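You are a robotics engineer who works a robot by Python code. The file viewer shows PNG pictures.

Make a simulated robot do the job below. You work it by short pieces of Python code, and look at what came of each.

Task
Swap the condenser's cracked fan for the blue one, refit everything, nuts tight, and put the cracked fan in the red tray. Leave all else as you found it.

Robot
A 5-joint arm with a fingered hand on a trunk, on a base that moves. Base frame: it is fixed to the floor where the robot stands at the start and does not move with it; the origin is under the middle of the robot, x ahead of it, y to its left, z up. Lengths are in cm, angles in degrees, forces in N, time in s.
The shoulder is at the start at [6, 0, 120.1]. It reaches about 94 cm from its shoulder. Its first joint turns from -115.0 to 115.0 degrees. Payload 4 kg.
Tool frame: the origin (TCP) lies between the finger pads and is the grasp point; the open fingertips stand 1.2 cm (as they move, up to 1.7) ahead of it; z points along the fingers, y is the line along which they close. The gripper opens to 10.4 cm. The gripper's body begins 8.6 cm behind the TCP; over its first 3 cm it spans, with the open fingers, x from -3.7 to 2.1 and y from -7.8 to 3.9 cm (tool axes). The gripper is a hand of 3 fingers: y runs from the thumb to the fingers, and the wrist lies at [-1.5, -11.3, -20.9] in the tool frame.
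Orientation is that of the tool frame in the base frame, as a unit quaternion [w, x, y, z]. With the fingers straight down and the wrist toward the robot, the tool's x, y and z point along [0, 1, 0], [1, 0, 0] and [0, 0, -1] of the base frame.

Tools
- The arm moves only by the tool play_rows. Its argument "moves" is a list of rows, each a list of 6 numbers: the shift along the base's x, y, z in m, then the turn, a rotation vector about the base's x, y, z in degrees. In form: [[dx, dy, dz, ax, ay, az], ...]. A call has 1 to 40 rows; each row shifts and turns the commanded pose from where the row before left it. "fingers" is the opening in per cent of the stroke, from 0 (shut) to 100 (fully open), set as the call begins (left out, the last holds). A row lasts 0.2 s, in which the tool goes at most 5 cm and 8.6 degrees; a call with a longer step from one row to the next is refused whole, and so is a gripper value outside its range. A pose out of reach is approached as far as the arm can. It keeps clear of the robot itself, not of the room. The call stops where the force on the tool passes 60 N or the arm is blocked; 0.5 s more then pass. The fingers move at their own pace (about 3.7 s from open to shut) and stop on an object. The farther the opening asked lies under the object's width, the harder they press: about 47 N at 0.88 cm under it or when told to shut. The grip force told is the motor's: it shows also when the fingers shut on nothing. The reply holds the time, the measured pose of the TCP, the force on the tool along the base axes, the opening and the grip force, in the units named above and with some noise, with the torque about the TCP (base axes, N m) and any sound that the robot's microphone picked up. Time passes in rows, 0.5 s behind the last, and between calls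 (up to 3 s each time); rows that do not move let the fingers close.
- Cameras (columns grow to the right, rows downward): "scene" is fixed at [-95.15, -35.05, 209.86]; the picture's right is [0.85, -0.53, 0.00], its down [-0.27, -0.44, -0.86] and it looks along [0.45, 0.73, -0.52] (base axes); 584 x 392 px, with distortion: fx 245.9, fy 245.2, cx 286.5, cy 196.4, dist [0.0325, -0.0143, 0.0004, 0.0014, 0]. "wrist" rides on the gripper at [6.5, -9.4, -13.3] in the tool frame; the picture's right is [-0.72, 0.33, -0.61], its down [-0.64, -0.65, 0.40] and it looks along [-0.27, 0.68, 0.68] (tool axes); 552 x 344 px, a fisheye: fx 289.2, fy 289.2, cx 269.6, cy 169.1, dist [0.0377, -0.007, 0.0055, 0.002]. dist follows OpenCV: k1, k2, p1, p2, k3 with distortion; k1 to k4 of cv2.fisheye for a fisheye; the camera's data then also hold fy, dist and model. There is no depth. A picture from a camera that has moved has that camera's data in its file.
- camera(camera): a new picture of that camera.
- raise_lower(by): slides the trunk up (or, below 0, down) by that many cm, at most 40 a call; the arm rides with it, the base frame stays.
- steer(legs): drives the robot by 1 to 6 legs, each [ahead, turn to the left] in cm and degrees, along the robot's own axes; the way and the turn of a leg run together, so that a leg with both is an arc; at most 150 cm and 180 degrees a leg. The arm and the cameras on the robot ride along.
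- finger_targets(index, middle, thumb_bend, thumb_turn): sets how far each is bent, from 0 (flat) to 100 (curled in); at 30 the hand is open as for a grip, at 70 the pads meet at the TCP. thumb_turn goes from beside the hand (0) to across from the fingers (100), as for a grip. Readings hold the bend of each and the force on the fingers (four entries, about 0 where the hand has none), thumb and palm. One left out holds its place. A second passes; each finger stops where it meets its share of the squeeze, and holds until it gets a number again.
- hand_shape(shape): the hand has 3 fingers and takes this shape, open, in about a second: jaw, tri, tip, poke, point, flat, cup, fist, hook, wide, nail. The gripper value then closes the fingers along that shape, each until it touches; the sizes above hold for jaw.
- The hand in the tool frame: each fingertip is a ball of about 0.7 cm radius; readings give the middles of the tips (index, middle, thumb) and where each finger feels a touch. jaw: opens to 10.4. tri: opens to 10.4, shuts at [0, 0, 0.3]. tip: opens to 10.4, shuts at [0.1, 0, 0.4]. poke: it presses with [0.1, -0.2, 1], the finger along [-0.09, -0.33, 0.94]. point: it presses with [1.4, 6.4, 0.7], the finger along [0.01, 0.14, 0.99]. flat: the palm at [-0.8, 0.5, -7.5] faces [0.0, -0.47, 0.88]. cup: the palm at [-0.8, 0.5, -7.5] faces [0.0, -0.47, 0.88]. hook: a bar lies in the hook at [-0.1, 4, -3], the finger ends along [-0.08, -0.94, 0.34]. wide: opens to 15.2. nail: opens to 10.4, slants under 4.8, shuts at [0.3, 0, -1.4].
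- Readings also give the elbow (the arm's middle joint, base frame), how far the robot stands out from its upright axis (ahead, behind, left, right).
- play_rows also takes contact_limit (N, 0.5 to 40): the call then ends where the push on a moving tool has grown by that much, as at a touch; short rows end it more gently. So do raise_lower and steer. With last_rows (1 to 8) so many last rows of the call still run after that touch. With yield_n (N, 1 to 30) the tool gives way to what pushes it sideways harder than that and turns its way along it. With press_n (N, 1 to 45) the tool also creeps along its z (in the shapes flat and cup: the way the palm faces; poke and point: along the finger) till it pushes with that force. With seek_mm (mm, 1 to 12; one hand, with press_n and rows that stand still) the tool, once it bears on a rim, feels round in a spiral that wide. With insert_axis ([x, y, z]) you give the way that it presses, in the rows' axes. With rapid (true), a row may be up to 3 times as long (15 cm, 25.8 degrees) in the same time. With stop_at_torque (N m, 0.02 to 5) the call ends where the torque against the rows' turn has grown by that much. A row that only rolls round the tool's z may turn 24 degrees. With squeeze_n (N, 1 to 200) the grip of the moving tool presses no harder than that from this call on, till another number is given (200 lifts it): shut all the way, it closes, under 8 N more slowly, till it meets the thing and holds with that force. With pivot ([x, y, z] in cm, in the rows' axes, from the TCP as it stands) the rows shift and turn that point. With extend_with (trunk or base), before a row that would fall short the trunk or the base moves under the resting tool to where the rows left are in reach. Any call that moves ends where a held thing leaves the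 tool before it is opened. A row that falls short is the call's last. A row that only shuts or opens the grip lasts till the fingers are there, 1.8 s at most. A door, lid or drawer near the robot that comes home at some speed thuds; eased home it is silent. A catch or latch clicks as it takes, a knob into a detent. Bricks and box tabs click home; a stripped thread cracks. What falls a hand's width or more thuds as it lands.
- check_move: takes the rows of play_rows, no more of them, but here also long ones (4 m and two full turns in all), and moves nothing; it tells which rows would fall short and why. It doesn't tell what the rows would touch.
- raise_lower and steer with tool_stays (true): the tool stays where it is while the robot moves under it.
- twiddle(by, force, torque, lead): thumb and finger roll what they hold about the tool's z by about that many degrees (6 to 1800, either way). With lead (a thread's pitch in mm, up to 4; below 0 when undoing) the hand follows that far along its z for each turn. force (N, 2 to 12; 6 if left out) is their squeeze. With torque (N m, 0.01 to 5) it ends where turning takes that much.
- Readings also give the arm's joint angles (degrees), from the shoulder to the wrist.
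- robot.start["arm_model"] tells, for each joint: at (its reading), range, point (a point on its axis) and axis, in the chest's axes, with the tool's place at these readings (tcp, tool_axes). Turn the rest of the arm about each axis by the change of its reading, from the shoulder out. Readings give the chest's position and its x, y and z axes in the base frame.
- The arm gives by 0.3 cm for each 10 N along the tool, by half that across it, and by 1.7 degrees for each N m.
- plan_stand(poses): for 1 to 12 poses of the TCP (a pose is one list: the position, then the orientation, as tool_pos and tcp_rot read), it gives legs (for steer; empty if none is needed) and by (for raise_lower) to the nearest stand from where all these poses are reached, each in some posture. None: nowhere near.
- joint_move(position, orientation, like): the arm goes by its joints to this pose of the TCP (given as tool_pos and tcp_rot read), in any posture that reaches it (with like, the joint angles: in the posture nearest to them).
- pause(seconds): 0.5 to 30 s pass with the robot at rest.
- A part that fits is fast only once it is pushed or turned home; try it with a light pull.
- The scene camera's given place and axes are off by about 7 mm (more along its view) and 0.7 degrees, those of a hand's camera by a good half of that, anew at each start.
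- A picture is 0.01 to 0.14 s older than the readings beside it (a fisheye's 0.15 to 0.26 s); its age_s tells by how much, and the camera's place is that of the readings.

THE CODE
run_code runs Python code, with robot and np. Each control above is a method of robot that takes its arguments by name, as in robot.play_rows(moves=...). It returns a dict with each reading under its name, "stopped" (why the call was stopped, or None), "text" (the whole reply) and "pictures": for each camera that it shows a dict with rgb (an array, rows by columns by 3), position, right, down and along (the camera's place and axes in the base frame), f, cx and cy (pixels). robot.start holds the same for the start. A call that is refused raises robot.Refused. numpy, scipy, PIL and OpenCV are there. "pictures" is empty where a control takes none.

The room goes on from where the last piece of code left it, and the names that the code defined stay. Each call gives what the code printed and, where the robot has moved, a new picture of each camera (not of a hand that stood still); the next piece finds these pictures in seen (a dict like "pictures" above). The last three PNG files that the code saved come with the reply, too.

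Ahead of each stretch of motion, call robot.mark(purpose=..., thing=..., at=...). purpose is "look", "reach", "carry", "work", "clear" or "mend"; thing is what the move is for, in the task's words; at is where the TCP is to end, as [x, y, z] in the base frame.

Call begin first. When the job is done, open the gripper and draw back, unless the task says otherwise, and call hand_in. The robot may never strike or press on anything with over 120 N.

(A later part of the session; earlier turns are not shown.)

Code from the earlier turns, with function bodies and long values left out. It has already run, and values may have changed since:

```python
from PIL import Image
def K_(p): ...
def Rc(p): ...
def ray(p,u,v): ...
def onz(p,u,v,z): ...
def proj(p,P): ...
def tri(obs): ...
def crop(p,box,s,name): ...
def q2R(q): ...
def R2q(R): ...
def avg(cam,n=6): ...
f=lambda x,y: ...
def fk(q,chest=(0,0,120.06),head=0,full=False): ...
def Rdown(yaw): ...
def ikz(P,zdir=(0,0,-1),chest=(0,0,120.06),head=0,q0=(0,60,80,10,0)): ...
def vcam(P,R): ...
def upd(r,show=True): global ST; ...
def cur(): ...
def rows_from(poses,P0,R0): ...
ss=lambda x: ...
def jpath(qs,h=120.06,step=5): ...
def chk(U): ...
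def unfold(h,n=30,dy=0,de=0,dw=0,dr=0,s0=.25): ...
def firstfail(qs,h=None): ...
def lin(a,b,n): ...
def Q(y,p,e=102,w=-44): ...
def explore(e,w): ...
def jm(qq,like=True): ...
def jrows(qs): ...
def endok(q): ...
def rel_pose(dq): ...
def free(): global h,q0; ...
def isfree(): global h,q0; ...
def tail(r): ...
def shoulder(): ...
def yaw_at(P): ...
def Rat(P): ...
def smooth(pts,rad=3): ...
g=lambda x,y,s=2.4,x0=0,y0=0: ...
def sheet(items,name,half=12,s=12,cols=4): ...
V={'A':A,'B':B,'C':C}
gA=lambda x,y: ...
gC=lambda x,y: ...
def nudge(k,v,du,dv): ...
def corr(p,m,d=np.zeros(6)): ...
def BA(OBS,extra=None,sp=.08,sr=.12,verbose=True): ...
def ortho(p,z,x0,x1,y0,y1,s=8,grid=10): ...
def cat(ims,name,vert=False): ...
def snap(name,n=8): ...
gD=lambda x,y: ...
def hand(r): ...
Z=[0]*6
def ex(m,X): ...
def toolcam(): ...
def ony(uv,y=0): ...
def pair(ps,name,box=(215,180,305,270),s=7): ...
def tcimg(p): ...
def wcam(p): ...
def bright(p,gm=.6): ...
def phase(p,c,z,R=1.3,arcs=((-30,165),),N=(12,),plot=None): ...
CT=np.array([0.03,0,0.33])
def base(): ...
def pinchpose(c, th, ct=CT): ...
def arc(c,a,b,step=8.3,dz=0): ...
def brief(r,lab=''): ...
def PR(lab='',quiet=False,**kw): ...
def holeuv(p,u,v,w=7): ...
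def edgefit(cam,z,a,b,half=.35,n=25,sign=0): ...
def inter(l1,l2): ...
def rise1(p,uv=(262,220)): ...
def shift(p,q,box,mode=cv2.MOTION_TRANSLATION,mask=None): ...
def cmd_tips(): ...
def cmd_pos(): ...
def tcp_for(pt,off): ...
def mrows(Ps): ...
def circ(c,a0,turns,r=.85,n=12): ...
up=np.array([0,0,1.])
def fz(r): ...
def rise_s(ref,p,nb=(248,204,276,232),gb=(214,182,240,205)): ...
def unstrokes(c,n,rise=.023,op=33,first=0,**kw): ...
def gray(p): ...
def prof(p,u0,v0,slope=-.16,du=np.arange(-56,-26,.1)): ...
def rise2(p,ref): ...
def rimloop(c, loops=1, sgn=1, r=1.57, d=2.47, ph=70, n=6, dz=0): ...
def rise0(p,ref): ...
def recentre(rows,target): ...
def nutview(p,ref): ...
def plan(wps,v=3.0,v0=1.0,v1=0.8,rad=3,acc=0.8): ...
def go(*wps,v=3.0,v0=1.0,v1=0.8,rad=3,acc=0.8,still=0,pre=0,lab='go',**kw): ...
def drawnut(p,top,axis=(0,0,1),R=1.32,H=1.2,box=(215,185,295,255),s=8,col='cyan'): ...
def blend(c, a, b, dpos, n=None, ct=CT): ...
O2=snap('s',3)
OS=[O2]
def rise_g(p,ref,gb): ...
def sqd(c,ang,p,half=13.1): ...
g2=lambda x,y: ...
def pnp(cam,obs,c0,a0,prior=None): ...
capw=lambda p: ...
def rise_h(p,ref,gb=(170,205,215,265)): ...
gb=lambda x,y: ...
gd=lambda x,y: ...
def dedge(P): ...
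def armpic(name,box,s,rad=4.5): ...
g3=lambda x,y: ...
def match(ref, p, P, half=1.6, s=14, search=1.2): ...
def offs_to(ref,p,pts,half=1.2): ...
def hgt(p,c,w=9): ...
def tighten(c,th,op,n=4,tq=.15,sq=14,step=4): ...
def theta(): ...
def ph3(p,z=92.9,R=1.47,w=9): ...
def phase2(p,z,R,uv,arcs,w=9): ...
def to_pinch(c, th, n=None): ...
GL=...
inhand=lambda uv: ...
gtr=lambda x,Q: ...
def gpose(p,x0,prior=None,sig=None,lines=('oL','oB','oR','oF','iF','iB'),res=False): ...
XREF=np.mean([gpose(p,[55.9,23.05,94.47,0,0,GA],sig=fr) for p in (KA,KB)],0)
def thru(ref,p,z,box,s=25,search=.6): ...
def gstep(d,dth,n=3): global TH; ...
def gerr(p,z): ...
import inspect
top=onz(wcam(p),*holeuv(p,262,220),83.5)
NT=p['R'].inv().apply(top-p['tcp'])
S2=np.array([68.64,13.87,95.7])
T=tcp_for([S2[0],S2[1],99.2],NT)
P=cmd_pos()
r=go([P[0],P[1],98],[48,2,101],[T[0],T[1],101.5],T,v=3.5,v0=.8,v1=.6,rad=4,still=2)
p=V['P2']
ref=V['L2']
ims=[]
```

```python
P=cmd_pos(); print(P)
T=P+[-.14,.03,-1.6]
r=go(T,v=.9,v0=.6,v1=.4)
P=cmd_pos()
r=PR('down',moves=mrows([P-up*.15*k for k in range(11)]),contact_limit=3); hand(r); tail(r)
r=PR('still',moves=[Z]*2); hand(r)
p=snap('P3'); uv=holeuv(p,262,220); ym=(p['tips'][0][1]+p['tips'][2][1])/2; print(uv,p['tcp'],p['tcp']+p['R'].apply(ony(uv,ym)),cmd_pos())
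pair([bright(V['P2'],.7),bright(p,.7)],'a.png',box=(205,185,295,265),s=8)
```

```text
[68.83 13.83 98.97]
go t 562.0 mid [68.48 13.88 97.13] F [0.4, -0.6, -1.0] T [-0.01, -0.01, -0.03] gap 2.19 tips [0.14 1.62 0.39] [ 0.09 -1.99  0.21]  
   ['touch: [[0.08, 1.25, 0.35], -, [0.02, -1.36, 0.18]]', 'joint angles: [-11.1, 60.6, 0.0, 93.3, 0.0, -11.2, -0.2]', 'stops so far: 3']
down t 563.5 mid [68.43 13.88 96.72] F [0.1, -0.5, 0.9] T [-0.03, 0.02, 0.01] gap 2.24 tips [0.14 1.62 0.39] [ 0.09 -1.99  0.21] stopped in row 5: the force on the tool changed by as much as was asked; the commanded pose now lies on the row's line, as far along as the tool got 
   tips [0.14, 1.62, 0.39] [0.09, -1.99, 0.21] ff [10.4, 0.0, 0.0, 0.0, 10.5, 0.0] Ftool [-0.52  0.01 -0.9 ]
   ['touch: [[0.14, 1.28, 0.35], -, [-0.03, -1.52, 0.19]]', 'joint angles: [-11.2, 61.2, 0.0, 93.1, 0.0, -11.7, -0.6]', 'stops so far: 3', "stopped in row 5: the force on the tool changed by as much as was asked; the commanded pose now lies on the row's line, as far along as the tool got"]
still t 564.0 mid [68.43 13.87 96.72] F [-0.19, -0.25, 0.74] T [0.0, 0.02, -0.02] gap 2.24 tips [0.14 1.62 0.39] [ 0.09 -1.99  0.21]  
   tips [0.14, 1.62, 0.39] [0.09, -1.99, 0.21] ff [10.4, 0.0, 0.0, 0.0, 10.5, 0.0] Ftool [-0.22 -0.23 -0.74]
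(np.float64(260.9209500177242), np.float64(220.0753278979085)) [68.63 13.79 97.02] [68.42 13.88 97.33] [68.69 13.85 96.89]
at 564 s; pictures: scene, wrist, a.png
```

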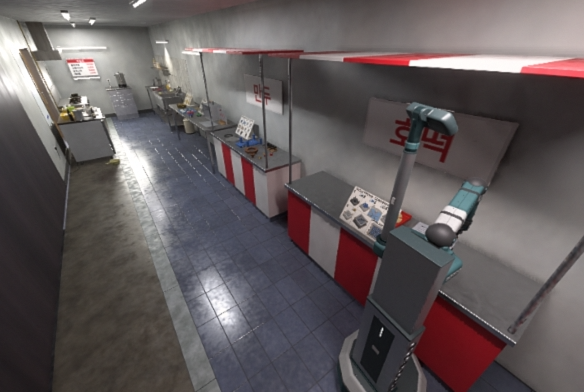

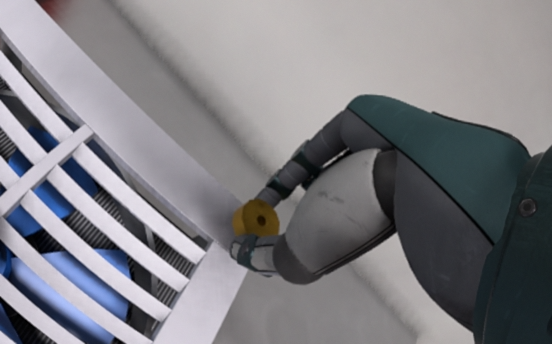

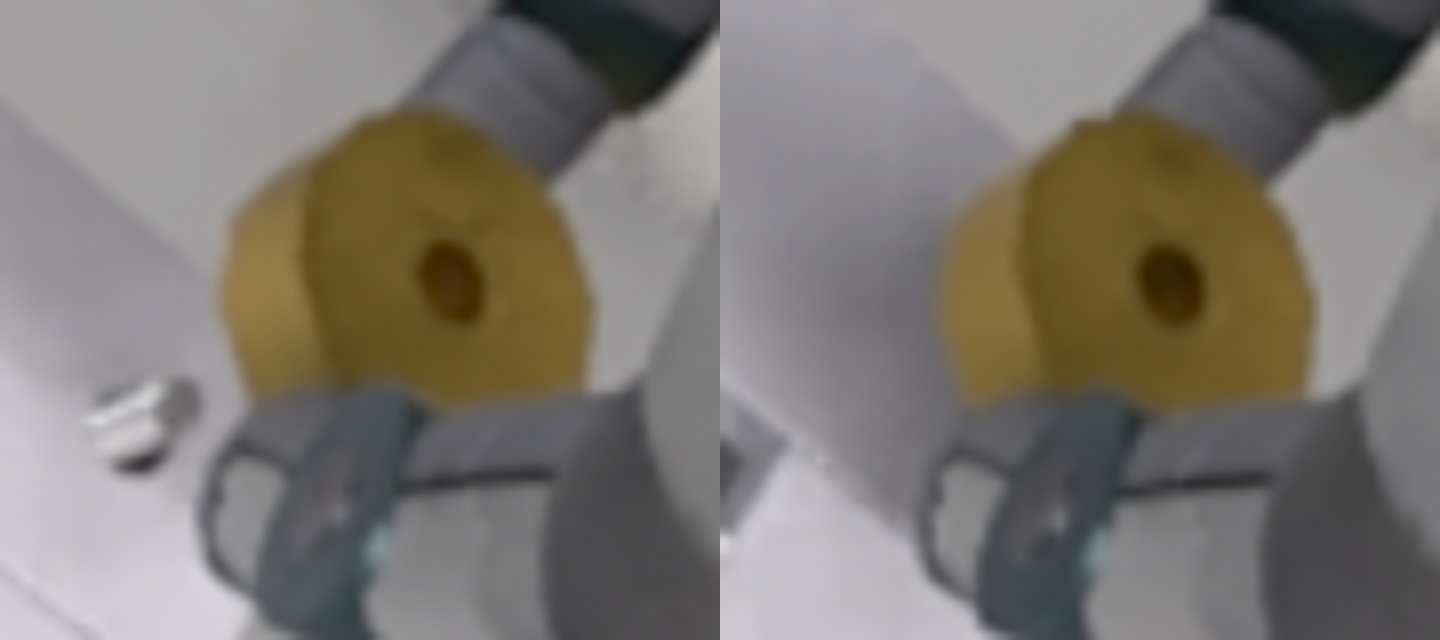

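```python
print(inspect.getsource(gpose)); print(XREF)
print(type(O2), len(OS), [np.round(o['tcp'],2).tolist() for o in OS], O2['tcp'])
cat([Image.fromarray(bright(q,.7)['rgb']).crop((100,120,330,344)).resize((690,672),Image.BICUBIC) for q in (O2,V['P3'])],'a.png')
```

```text
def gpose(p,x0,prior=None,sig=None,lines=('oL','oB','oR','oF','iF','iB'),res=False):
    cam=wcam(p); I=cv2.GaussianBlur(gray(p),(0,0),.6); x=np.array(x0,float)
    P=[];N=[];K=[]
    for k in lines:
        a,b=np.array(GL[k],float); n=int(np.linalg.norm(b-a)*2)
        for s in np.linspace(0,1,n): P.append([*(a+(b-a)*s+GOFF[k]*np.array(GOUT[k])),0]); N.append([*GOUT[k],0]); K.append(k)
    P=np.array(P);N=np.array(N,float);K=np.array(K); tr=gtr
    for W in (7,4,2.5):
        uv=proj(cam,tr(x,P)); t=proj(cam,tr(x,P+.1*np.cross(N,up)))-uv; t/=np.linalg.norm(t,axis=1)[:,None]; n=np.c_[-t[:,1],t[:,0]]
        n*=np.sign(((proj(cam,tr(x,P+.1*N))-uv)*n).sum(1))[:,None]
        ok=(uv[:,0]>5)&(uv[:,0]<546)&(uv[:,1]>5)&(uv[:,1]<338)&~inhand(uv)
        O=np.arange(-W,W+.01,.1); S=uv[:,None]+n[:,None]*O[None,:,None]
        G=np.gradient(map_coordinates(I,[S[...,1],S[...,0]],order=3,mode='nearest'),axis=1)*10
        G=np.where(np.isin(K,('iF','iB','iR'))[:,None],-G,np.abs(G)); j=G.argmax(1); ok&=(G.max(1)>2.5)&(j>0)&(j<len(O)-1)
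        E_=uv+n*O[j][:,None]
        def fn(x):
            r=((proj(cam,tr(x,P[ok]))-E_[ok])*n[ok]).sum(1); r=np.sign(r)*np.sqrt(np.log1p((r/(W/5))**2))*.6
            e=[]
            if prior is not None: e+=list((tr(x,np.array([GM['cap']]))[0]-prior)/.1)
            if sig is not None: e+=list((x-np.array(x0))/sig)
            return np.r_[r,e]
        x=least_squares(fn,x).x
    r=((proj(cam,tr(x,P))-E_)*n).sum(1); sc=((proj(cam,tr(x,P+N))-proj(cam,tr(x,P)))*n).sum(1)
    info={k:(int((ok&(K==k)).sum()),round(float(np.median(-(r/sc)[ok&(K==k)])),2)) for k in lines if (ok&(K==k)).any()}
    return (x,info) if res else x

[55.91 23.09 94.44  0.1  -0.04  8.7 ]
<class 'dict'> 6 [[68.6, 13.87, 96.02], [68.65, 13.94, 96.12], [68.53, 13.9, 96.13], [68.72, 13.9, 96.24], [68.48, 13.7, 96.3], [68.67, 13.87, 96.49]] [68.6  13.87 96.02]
at 564 s; pictures: a.png
```

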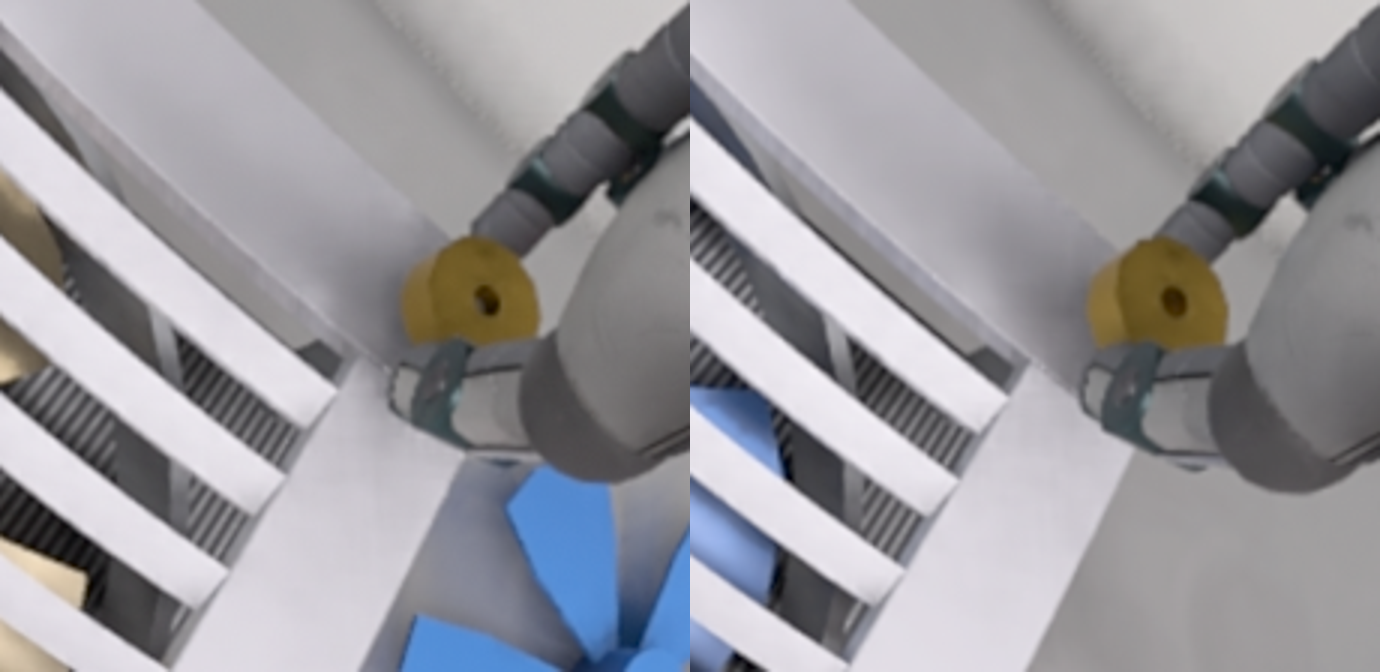

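```python
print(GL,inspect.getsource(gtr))
def ginv(x,P):
    o=gtr(x,np.zeros((1,3)))[0]; M=gtr(x,np.eye(3))-o; return (np.array(P)-o)@M.T
def nuttop(q):
    uv=holeuv(q,261,219); ym=(q['tips'][0][1]+q['tips'][2][1])/2; return q['tcp']+q['R'].apply(ony(uv,ym))
sig=np.array([.5,.5,.5,.2,.2,1.])
GP={}
for n,q,su in [('O2',O2,None),('OS1',OS[1],None),('OS5',OS[5],None),('L2',V['L2'],(229.3,233.8)),('P2',V['P2'],(226.6,235.1)),('P3',V['P3'],None)]:
    x,info=gpose(q,XREF,sig=sig,res=True); GP[n]=x
    print(n,x,info)
    print('    nut top in grille',ginv(x,nuttop(q)))
    zz=gtr(x,np.array([ginv(x,[68.5,13.9,94.68])*[1,1,0]]))[0][2]
    if n in('O2',): print('    by z',ginv(x,onz(wcam(q),*holeuv(q,261,219),zz+1.5+.24)))
    if su: print('    stud',[ginv(x,onz(wcam(q),*su,zz+h)) for h in (1.1,1.25,1.4)])
```

```text
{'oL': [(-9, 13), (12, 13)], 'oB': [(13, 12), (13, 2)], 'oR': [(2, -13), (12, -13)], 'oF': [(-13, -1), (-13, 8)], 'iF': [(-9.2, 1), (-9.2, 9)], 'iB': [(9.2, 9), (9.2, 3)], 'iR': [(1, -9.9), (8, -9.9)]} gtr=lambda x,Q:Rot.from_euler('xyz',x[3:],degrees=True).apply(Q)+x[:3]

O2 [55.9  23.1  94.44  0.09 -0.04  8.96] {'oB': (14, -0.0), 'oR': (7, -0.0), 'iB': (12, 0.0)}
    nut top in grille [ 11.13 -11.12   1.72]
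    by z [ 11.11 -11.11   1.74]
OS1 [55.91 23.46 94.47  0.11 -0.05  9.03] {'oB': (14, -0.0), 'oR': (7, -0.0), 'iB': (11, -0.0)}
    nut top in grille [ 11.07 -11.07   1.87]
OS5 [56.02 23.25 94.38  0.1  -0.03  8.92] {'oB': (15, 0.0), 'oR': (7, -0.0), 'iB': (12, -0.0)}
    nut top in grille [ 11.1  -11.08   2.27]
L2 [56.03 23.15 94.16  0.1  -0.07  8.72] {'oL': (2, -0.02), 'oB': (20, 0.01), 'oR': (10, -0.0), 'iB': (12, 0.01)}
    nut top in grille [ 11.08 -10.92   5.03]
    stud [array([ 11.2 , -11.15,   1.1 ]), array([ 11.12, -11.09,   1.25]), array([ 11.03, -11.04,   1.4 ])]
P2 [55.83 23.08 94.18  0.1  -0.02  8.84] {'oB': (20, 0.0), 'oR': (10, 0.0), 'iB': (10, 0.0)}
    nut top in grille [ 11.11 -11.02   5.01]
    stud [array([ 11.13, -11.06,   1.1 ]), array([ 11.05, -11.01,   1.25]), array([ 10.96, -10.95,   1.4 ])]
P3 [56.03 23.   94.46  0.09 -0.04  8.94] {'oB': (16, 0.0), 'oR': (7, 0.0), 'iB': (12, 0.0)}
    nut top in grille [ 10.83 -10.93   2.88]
at 564 s; pictures: none, as the robot has not moved
```

```python
def relg(q,ztop=None,lines=('oL','oB','oR','oF','iF','iB')):
    t=nuttop(q); x0=np.array(XREF); s=sig.copy()
    if ztop is not None: x0[2]=t[2]-ztop; s[2]=.005
    x=gpose(q,x0,sig=s,lines=lines); return ginv(x,t)
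print(relg(V['P3'],2.75))
P=cmd_pos()
r=PR('shift',moves=mrows([P,P+[.06,0,.1],P+[.17,-.02,.1]])+[Z]); hand(r)
p=snap('P4'); print(p['tcp'],relg(p),relg(p,2.75+p['tcp'][2]-97.03))
```

```text
[ 10.89 -10.98   2.77]
shift t 564.7 mid [68.68 13.86 96.8 ] F [0.0, -0.4, -0.4] T [0.03, 0.02, 0.01] gap 2.23 tips [0.14 1.62 0.39] [ 0.09 -1.99  0.21]  
   tips [0.14, 1.62, 0.39] [0.09, -1.99, 0.21] ff [10.3, 0.0, 0.0, 0.1, 10.3, 0.0] Ftool [-0.39 -0.08  0.4 ]
[68.88 13.78 97.1 ] [ 10.94 -11.02   2.86] [ 10.96 -11.04   2.83]
at 565 s; pictures: scene, wrist
```

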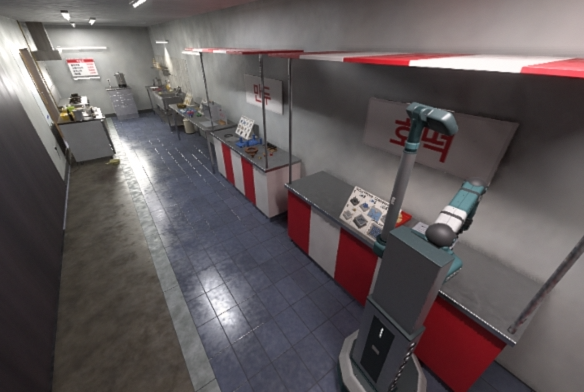

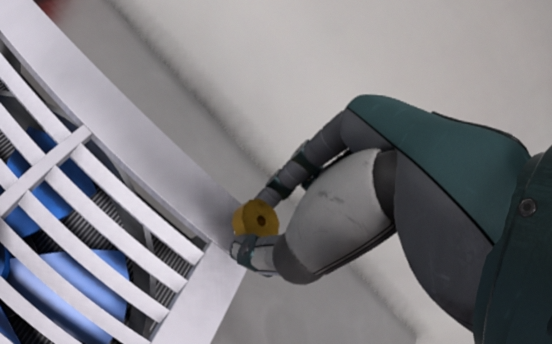

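```python
P=cmd_pos(); P1=P+[.1,.03,0]
r=PR('down',moves=mrows([P,P1]+[P1-up*.15*k for k in range(1,9)]),contact_limit=3.5); hand(r)
p=snap('P5'); print(p['tcp'],cmd_pos(),nuttop(p),relg(p),relg(p,2.75+p['tcp'][2]-97.03))
pair([bright(V['P4'],.7),bright(p,.7)],'a.png',box=(205,185,295,265),s=8)
```

```text
down t 567.1 mid [68.58 13.88 95.92] F [-0.3, 0.1, 1.7] T [-0.01, -0.01, -0.02] gap 2.21 tips [0.12 1.5  0.4 ] [ 0.09 -1.99  0.21] stopped in row 9: the force on the tool changed by as much as was asked; the commanded pose now lies on the row's line, as far along as the tool got 
   tips [0.12, 1.5, 0.4] [0.09, -1.99, 0.21] ff [11.0, 0.1, 0.0, 0.0, 11.6, 0.1] Ftool [ 0.14 -0.26 -1.7 ]
[68.84 13.82 96.23] [68.98 13.88 96.19] [68.57 13.94 96.58] [ 11.08 -10.95   2.15] [ 11.19 -11.04   1.98]
at 567 s; pictures: scene, wrist, a.png
```

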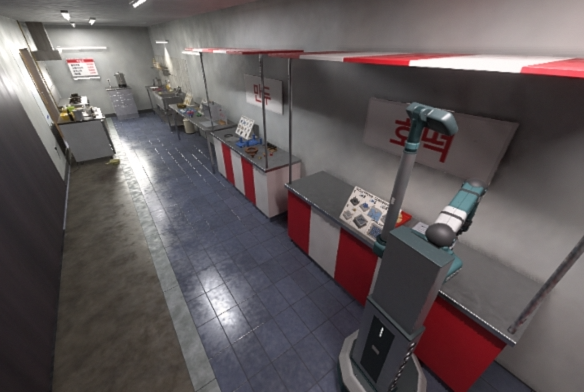

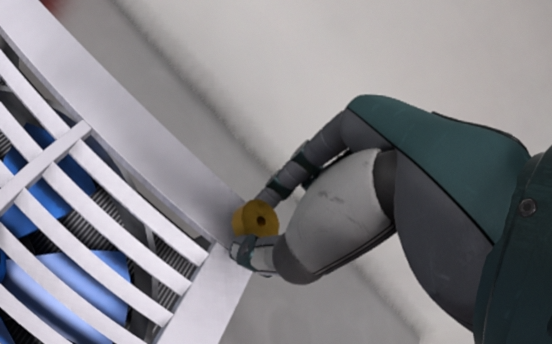

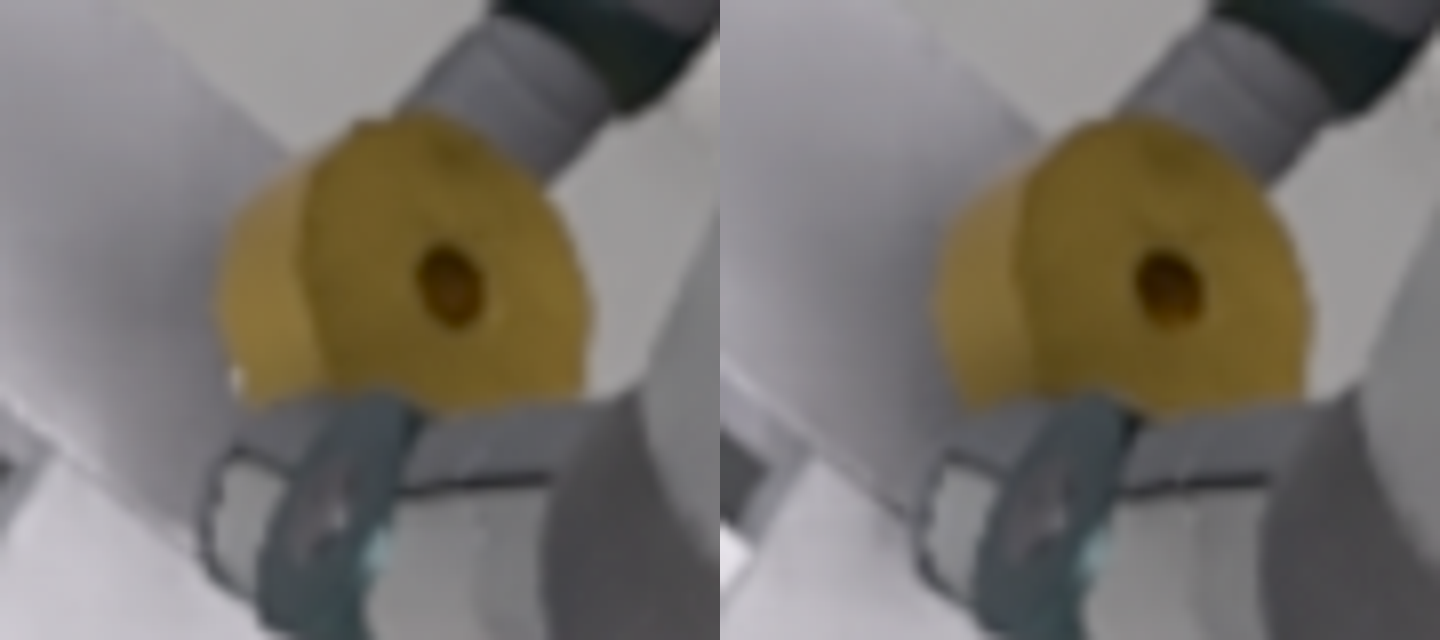

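```python
c2=np.array([68.62,13.89,95.9])
robot.mark(purpose='work',thing='grille nut',at=[68.62,13.87,96.0])
ctm=np.array([.1,-.25,.3]); P=cmd_pos()
r=PR('start',moves=mrows([P,P+[-.05,0,-.15]])+blend(c2,0,-35,[0,0,-.05],ct=ctm)+[Z]); hand(r); tail(r)
r=PR('pull',moves=[[0,0,.0018,0,0,0]]*2+[Z]*2); hand(r)
p=snap('P6'); print(p['tcp'])
pair([bright(V['P5'],.7),bright(p,.7)],'a.png',box=(205,185,295,265),s=8)
```

```text
start t 569.3 mid [68.63 13.87 95.86] F [-0.5, -0.8, 3.1] T [-0.01, -0.05, 0.02] gap 2.1 tips [0.02 1.42 0.37] [ 0.09 -1.99  0.21]  
   tips [0.02, 1.42, 0.37] [0.09, -1.99, 0.21] ff [10.3, 0.1, 0.0, 0.0, 10.8, 0.0] Ftool [ 0.68 -0.1  -3.17]
   ['touch: [[0.0, 1.12, 0.43], -, [0.16, -1.49, 0.21]]', 'joint angles: [-9.1, 64.3, 0.0, 99.1, 0.0, -29.5, 42.2]', 'stops so far: 3']
pull t 570.3 mid [68.63 13.79 95.9 ] F [-1.83, 0.97, -2.83] T [-0.05, -0.03, 0.01] gap 2.0 tips [0.02 1.42 0.37] [ 0.07 -2.08  0.26]  
   tips [0.02, 1.42, 0.37] [0.07, -2.08, 0.26] ff [9.2, 0.0, 0.1, 0.1, 11.1, 0.0] Ftool [-1.23 -2.09  2.53]
[68.85 13.48 96.16]
at 570 s; pictures: scene, wrist, a.png
```

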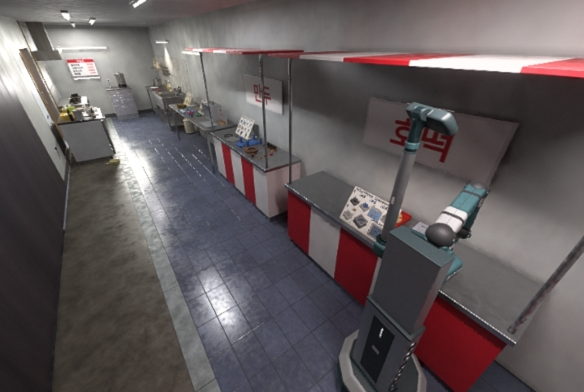

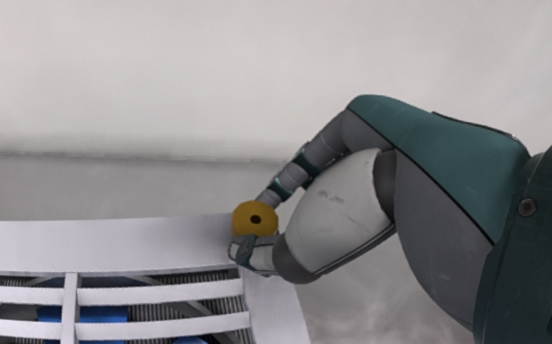

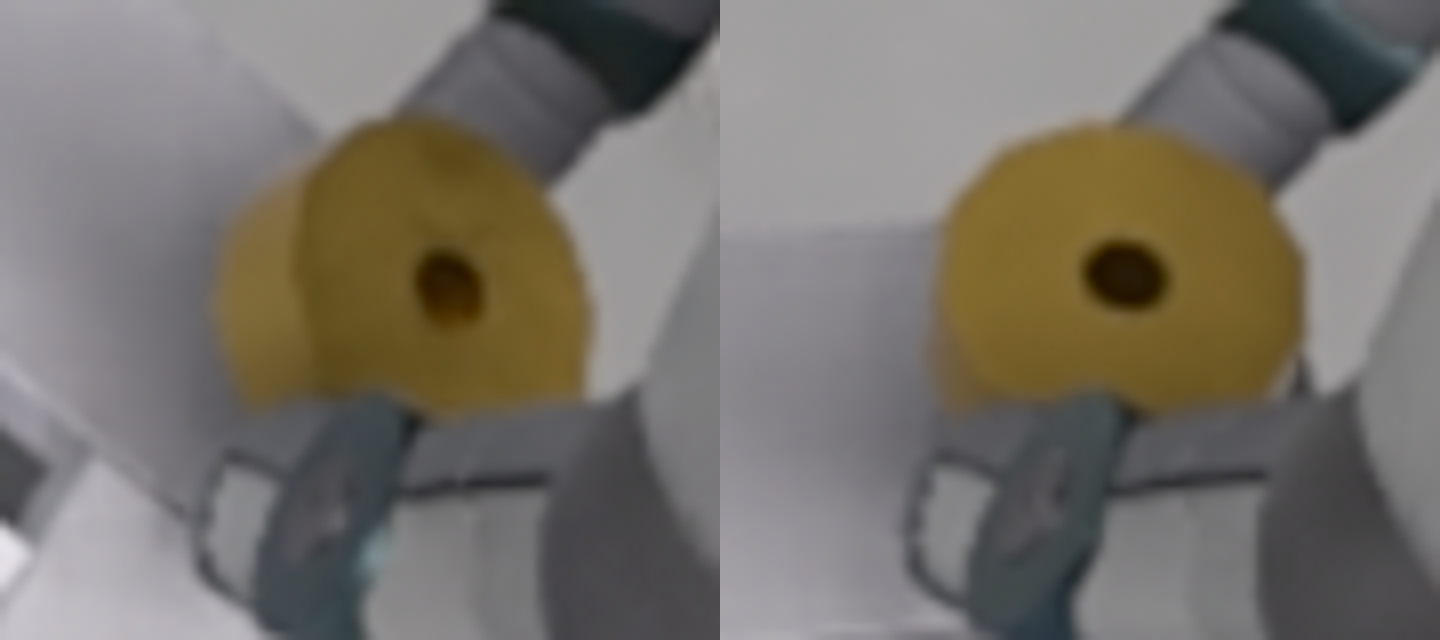

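```python
c2=np.array([68.65,13.89,95.88])
r=PR('open',moves=[Z]+to_pinch(c2,0),fingers=33)
PS=[snap('P7')]
def rep(p): print('   rise',rise_g(p,O2,(186,220,214,253)),p['tcp'])
rep(PS[-1])
for zc in (95.85,95.76):
    c2[2]=zc
    r=PR('roll',moves=recentre(rimloop(c2,2,sgn=-1,r=1.52),tcp_for(c2,CT)),fingers=33); tail(r)
    PS.append(snap('P8')); rep(PS[-1])
    if r['stopped']: break
pair([bright(q,.7) for q in PS+[O2]],'a.png',box=(205,185,295,265),s=4)
```

```text
open t 573.1 mid [68.63 13.84 95.79] F [0.4, 0.4, 0.1] T [0.0, 0.04, 0.02] gap 3.49 tips [-0.02  2.4   0.43] [ 0.   -2.52  0.29]  
   rise (0.987, array([ 0.14, -1.09]), 0.273) [68.68 13.86 96.15]
roll t 581.3 mid [68.62 13.93 95.81] F [-1.1, 0.0, 0.7] T [0.0, 0.03, 0.0] gap 3.51 tips [-0.02  2.44  0.5 ] [ 0.08 -2.49  0.28]  
   ['joint angles: [-11.2, 62.2, 0.0, 92.8, 0.0, -12.6, 0.2]', 'stops so far: 3']
   rise (0.985, array([2.55, 1.53]), 0.147) [68.65 13.9  96.2 ]
roll t 589.5 mid [68.67 13.83 95.63] F [0.2, 0.4, 0.4] T [0.0, -0.01, 0.0] gap 3.4 tips [-0.02  2.44  0.5 ] [-0.01 -2.46  0.31]  
   ['joint angles: [-11.2, 62.5, 0.0, 92.7, 0.0, -12.8, 0.5]', 'stops so far: 3']
   rise (0.987, array([2.16, 1.35]), 0.079) [68.67 13.84 96.04]
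at 590 s; pictures: scene, wrist, a.png
```

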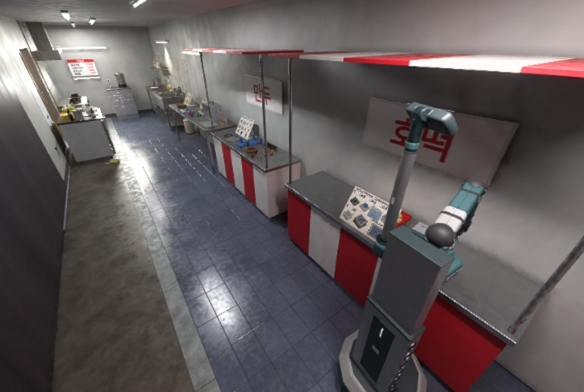

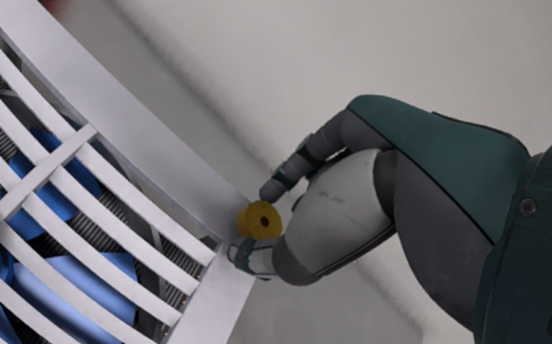

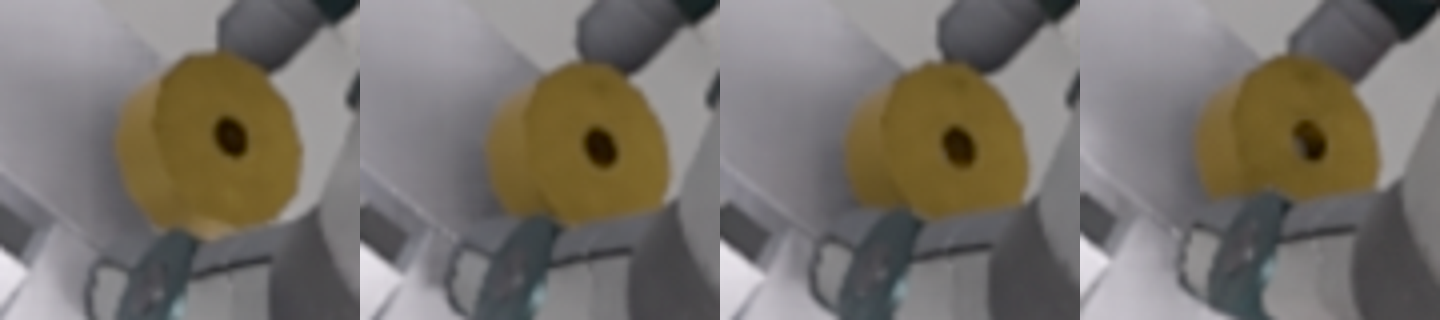

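```python
c2[2]=95.7
r=PR('roll',moves=recentre(rimloop(c2,2,sgn=-1,r=1.52),tcp_for(c2,CT)),fingers=33); tail(r)
PS.append(snap('P8')); rep(PS[-1])
pair([bright(q,.7) for q in PS[-2:]+[OS[1],O2]],'a.png',box=(240,200,280,240),s=9)
for q in PS+[O2,OS[1],OS[2],OS[3]]: print(rise_g(q,O2,(186,220,214,253)))
```

```text
roll t 597.8 mid [68.86 13.81 95.69] F [-0.7, -0.8, 0.1] T [0.0, -0.03, 0.03] gap 3.37 tips [-0.02  2.44  0.5 ] [-0.02 -2.39  0.17]  
   ['joint angles: [-11.1, 62.6, 0.0, 92.5, 0.0, -12.8, 0.2]', 'stops so far: 3']
   rise (0.992, array([-2.04, -0.11]), 0.043) [68.83 13.82 96.02]
(0.987, array([ 0.14, -1.09]), 0.273)
(0.985, array([2.55, 1.53]), 0.147)
(0.987, array([2.16, 1.35]), 0.079)
(0.992, array([-2.04, -0.11]), 0.043)
(1.0, array([0., 0.]), 0.0)
(0.995, array([-3.67, -3.72]), 0.051)
(0.996, array([-3.28, -1.66]), 0.113)
(0.987, array([-3.22, -1.1 ]), 0.249)
at 598 s; pictures: scene, wrist, a.png
```

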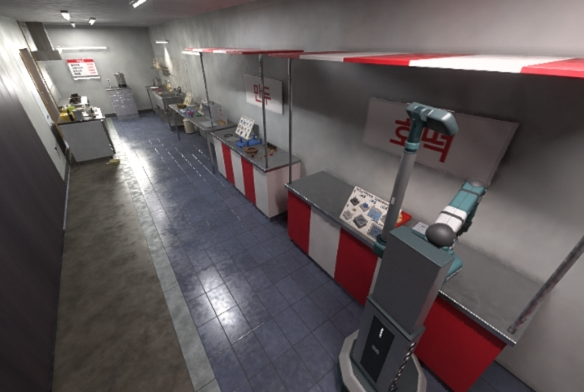

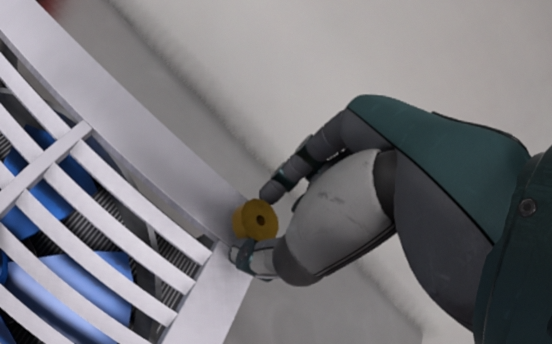

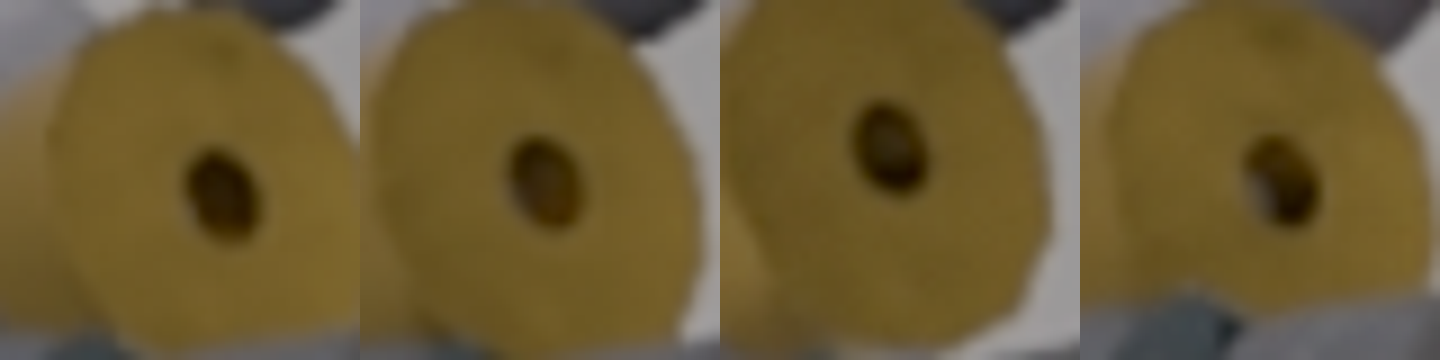

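```python
c2[2]=95.7
r=tighten(c2,0,33,n=3,tq=.12,sq=16)
if r: tail(r); hand(r); print(theta())
p=snap('P9')
pair([bright(p,.7)],'a.png',box=(205,185,295,265),s=8)
```

```text
tight t 605.1 mid [68.52 13.84 95.7 ] F [0.0, 3.2, 0.3] T [0.02, 0.0, 0.03] gap 2.2 tips [-0.01  1.66  0.31] [-0.04 -1.82  0.24]  
tight t 614.3 mid [68.68 13.92 95.64] F [1.6, 0.2, -0.4] T [-0.03, 0.0, 0.01] gap 2.17 tips [0.03 1.71 0.39] [-0.02 -1.78  0.32]  
tight t 623.5 mid [68.58 13.91 95.53] F [0.6, 1.7, -0.7] T [0.0, -0.03, 0.05] gap 2.3 tips [-0.02  1.7   0.5 ] [-0.04 -1.96  0.23]
at 623 s; pictures: scene, wrist, a.png
```

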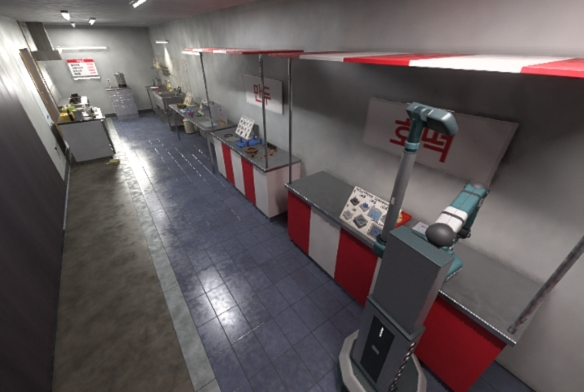

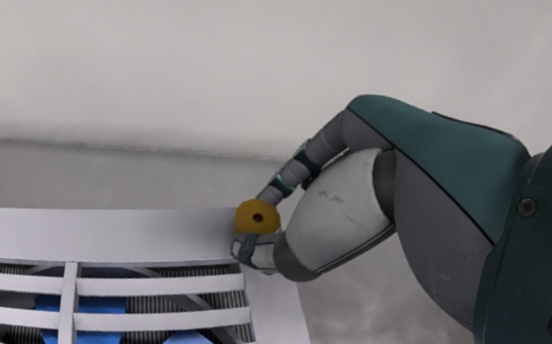

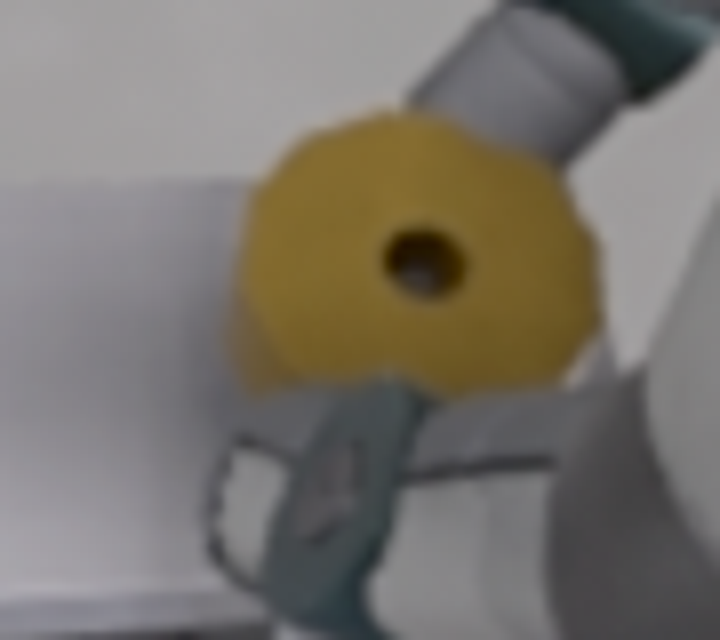

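```python
r=tighten(c2,-33,33,n=3,tq=.12,sq=16,step=5)
if r: tail(r); hand(r); print(theta())
p=snap('P10')
pair([bright(V['P9'],.7),bright(p,.7)],'a.png',box=(205,185,295,265),s=8)
```

```text
tight t 632.0 mid [68.72 14.38 95.83] F [3.8, 7.7, 0.4] T [-0.04, -0.03, 0.02] gap 2.28 tips [0.17 1.61 0.41] [ 0.21 -1.81  0.19]  
tight t 641.1 mid [68.73 14.03 95.49] F [0.3, 1.2, 1.4] T [-0.06, -0.02, 0.03] gap 2.11 tips [0.01 1.72 0.44] [ 0.   -1.8   0.32]  
tight t 649.5 mid [68.65 13.89 95.75] F [1.0, 1.8, -0.1] T [-0.05, -0.02, 0.04] gap 2.24 tips [-0.02  1.72  0.39] [-0.05 -1.83  0.22]
at 650 s; pictures: scene, wrist, a.png
```

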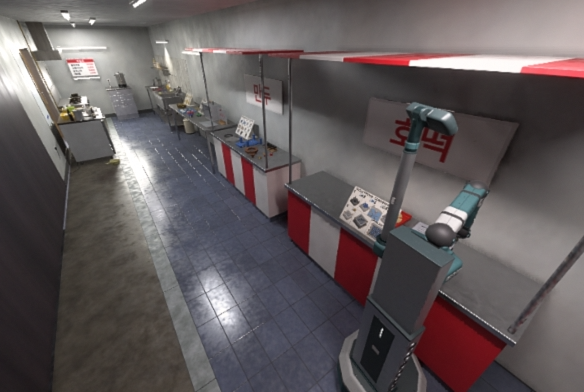

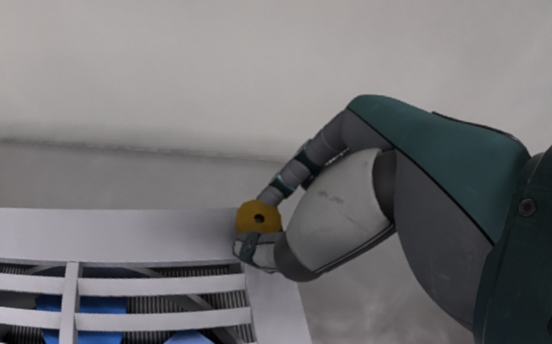

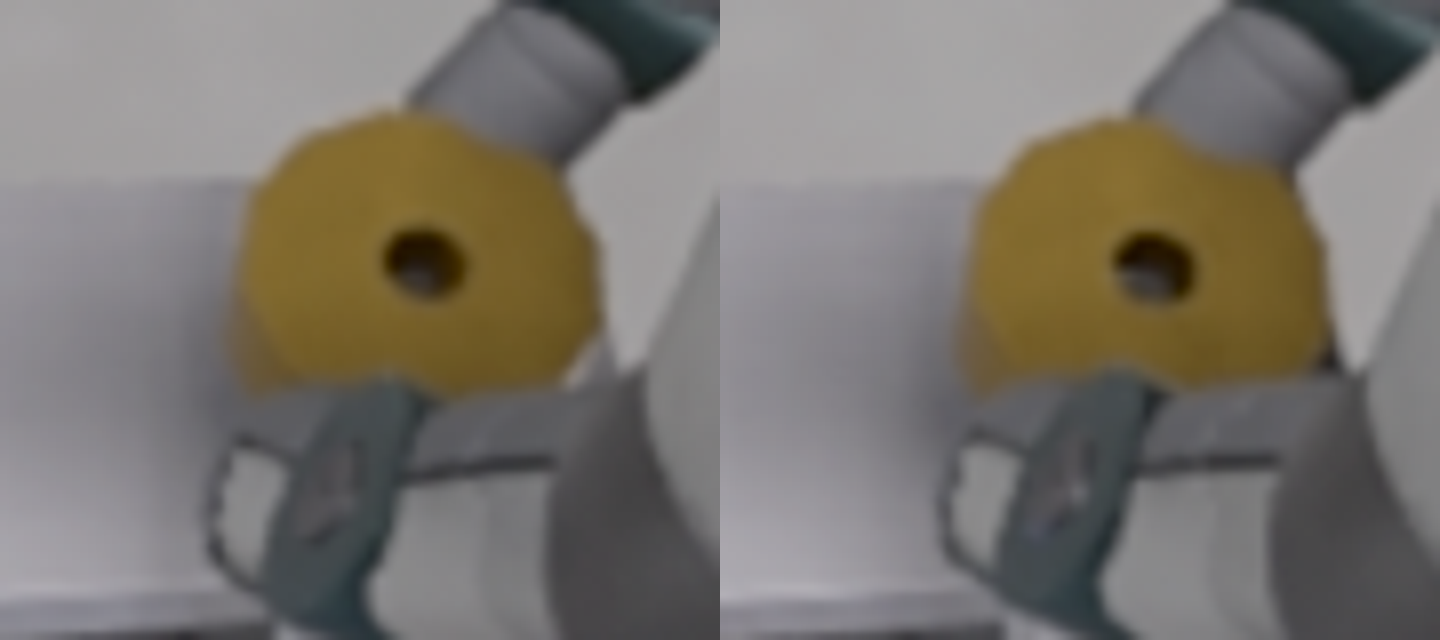

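```python
c2[2]=95.62
r=PR('open',moves=[Z]+to_pinch(c2,0),fingers=33)
PS.append(snap('P11')); rep(PS[-1])
pair([bright(q,.7) for q in PS[-2:]+[O2]],'a.png',box=(225,190,285,250),s=8)
```

```text
open t 652.1 mid [68.64 13.73 95.65] F [0.1, -0.8, -0.3] T [-0.03, -0.01, 0.0] gap 3.54 tips [-0.05  2.34  0.42] [ 0.01 -2.47  0.36]  
   rise (0.971, array([-2.19, -1.65]), 0.021) [68.7  13.76 96.04]
at 652 s; pictures: scene, wrist, a.png
```

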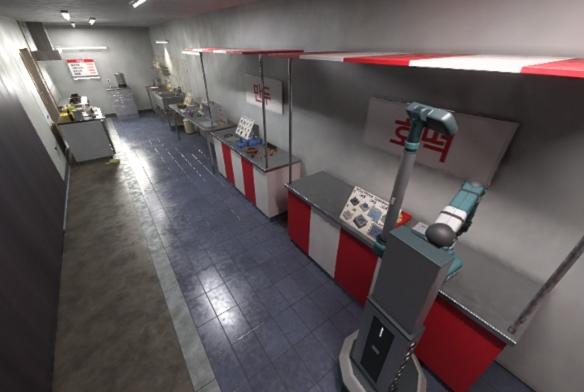

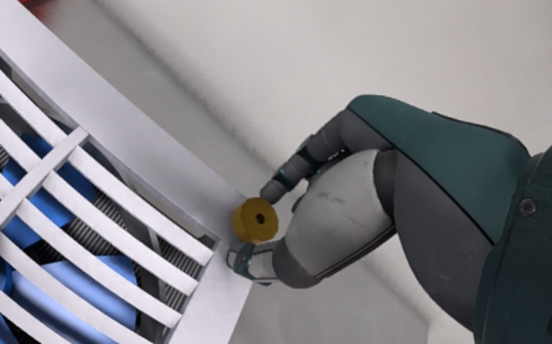

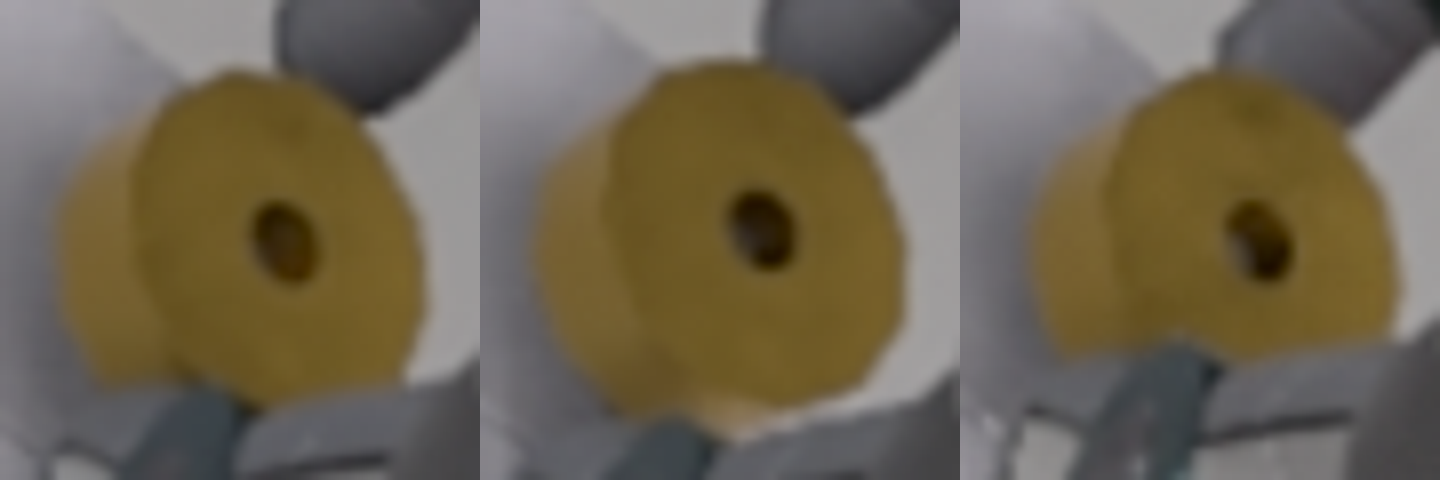

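```python
r=tighten(c2,0,33,n=2,tq=.12,sq=16,step=5)
if r: tail(r); hand(r); print(theta())
p=snap('P12')
pair([bright(V['P10'],.7),bright(p,.7)],'a.png',box=(205,185,295,265),s=8)
```

```text
tight t 659.9 mid [68.62 14.07 95.6 ] F [0.8, -2.3, -0.3] T [-0.05, 0.01, 0.11] gap 2.21 tips [0.18 1.58 0.42] [-0.01 -1.76  0.28] stopped in row 19: the torque grew by the amount asked; the commanded pose is now the measured one 
   ['touch: [[0.1, 1.29, 0.45], -, [0.03, -1.35, 0.34]]', 'joint angles: [-9.5, 63.7, 0.0, 97.6, 0.0, -24.6, 35.5]', 'stops so far: 3', 'stopped in row 19: the torque grew by the amount asked; the commanded pose is now the measured one']
   tips [0.18, 1.58, 0.42] [-0.01, -1.76, 0.28] ff [15.5, 0.0, 0.1, 0.1, 14.1, 0.0] Ftool [-1.88  1.5  -0.48]
-29.49558531929387
at 660 s; pictures: scene, wrist, a.png
```

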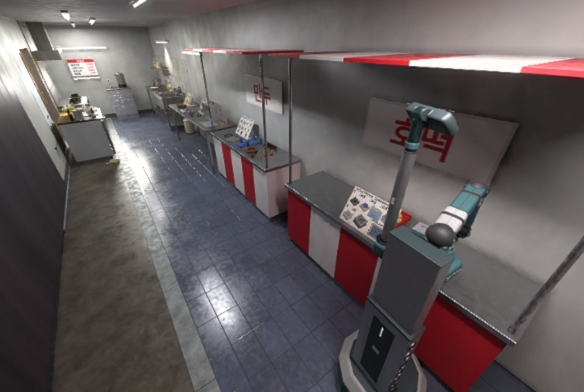

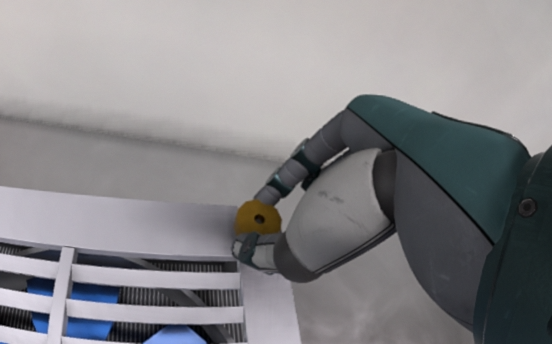

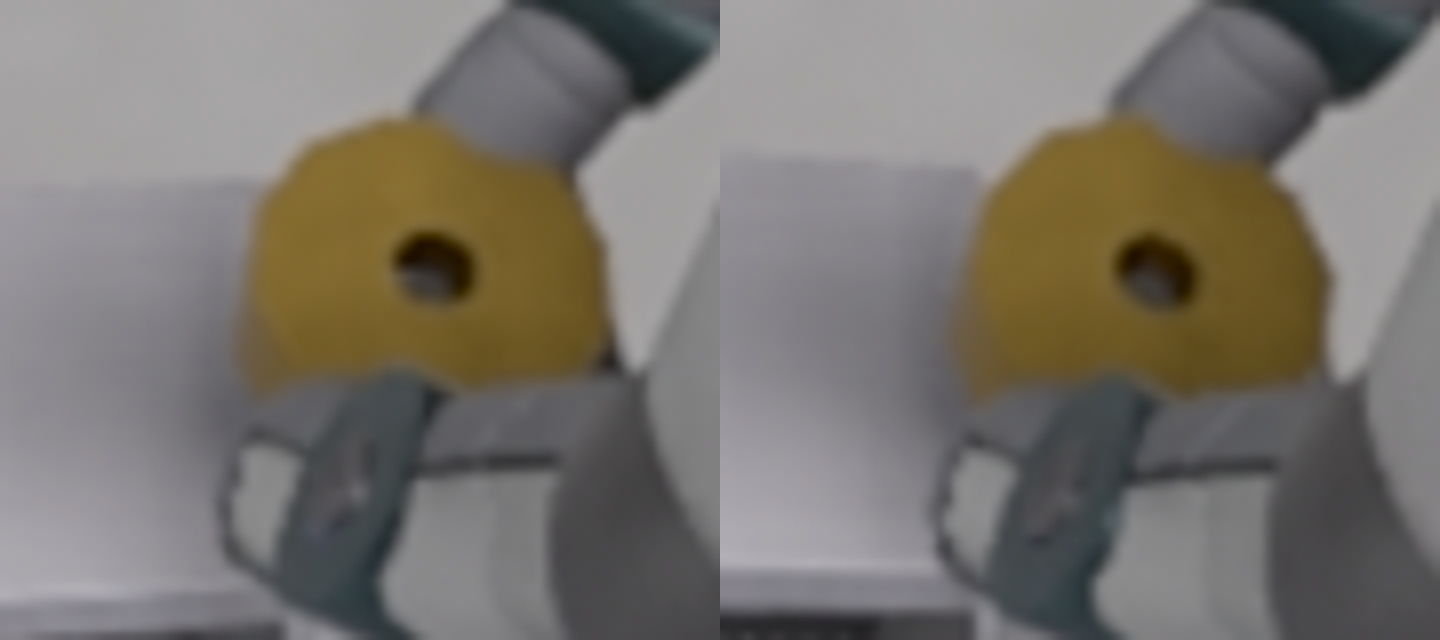

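```python
c2=np.array([68.67,13.9,95.62])
r=PR('open',moves=[Z]+to_pinch(c2,16),fingers=33)
pa=snap('P13')
r=PR('snug',moves=[Z]+arc(c2,16,-18,2.5),fingers=0,squeeze_n=28,stop_at_torque=.22); tail(r); hand(r); print(theta())
pb=snap('P14')
pair([bright(pa,.7),bright(pb,.7)],'a.png',box=(205,185,295,265),s=8)
```

```text
open t 663.0 mid [68.64 14.06 95.68] F [0.1, 0.3, -0.5] T [-0.01, 0.01, -0.06] gap 3.33 tips [0.08 2.49 0.39] [-0.02 -2.44  0.28]  
snug t 669.1 mid [68.62 14.05 95.56] F [1.7, -3.3, 0.7] T [-0.06, 0.0, 0.28] gap 1.83 tips [0.06 1.66 0.39] [-0.06 -1.76  0.29] stopped in row 14: the torque grew by the amount asked; the commanded pose is now the measured one 
   ['touch: [[-0.1, 1.37, 0.42], -, [0.01, -1.39, 0.33]]', 'joint angles: [-10.8, 62.8, 0.0, 93.1, 0.0, -13.9, 9.4]', 'stops so far: 3', 'stopped in row 14: the torque grew by the amount asked; the commanded pose is now the measured one']
   tips [0.06, 1.66, 0.39] [-0.06, -1.76, 0.29] ff [29.9, 0.0, 0.0, 0.1, 29.2, 0.1] Ftool [-3.28  1.57 -1.02]
-8.218235167314017
at 669 s; pictures: scene, wrist, a.png
```

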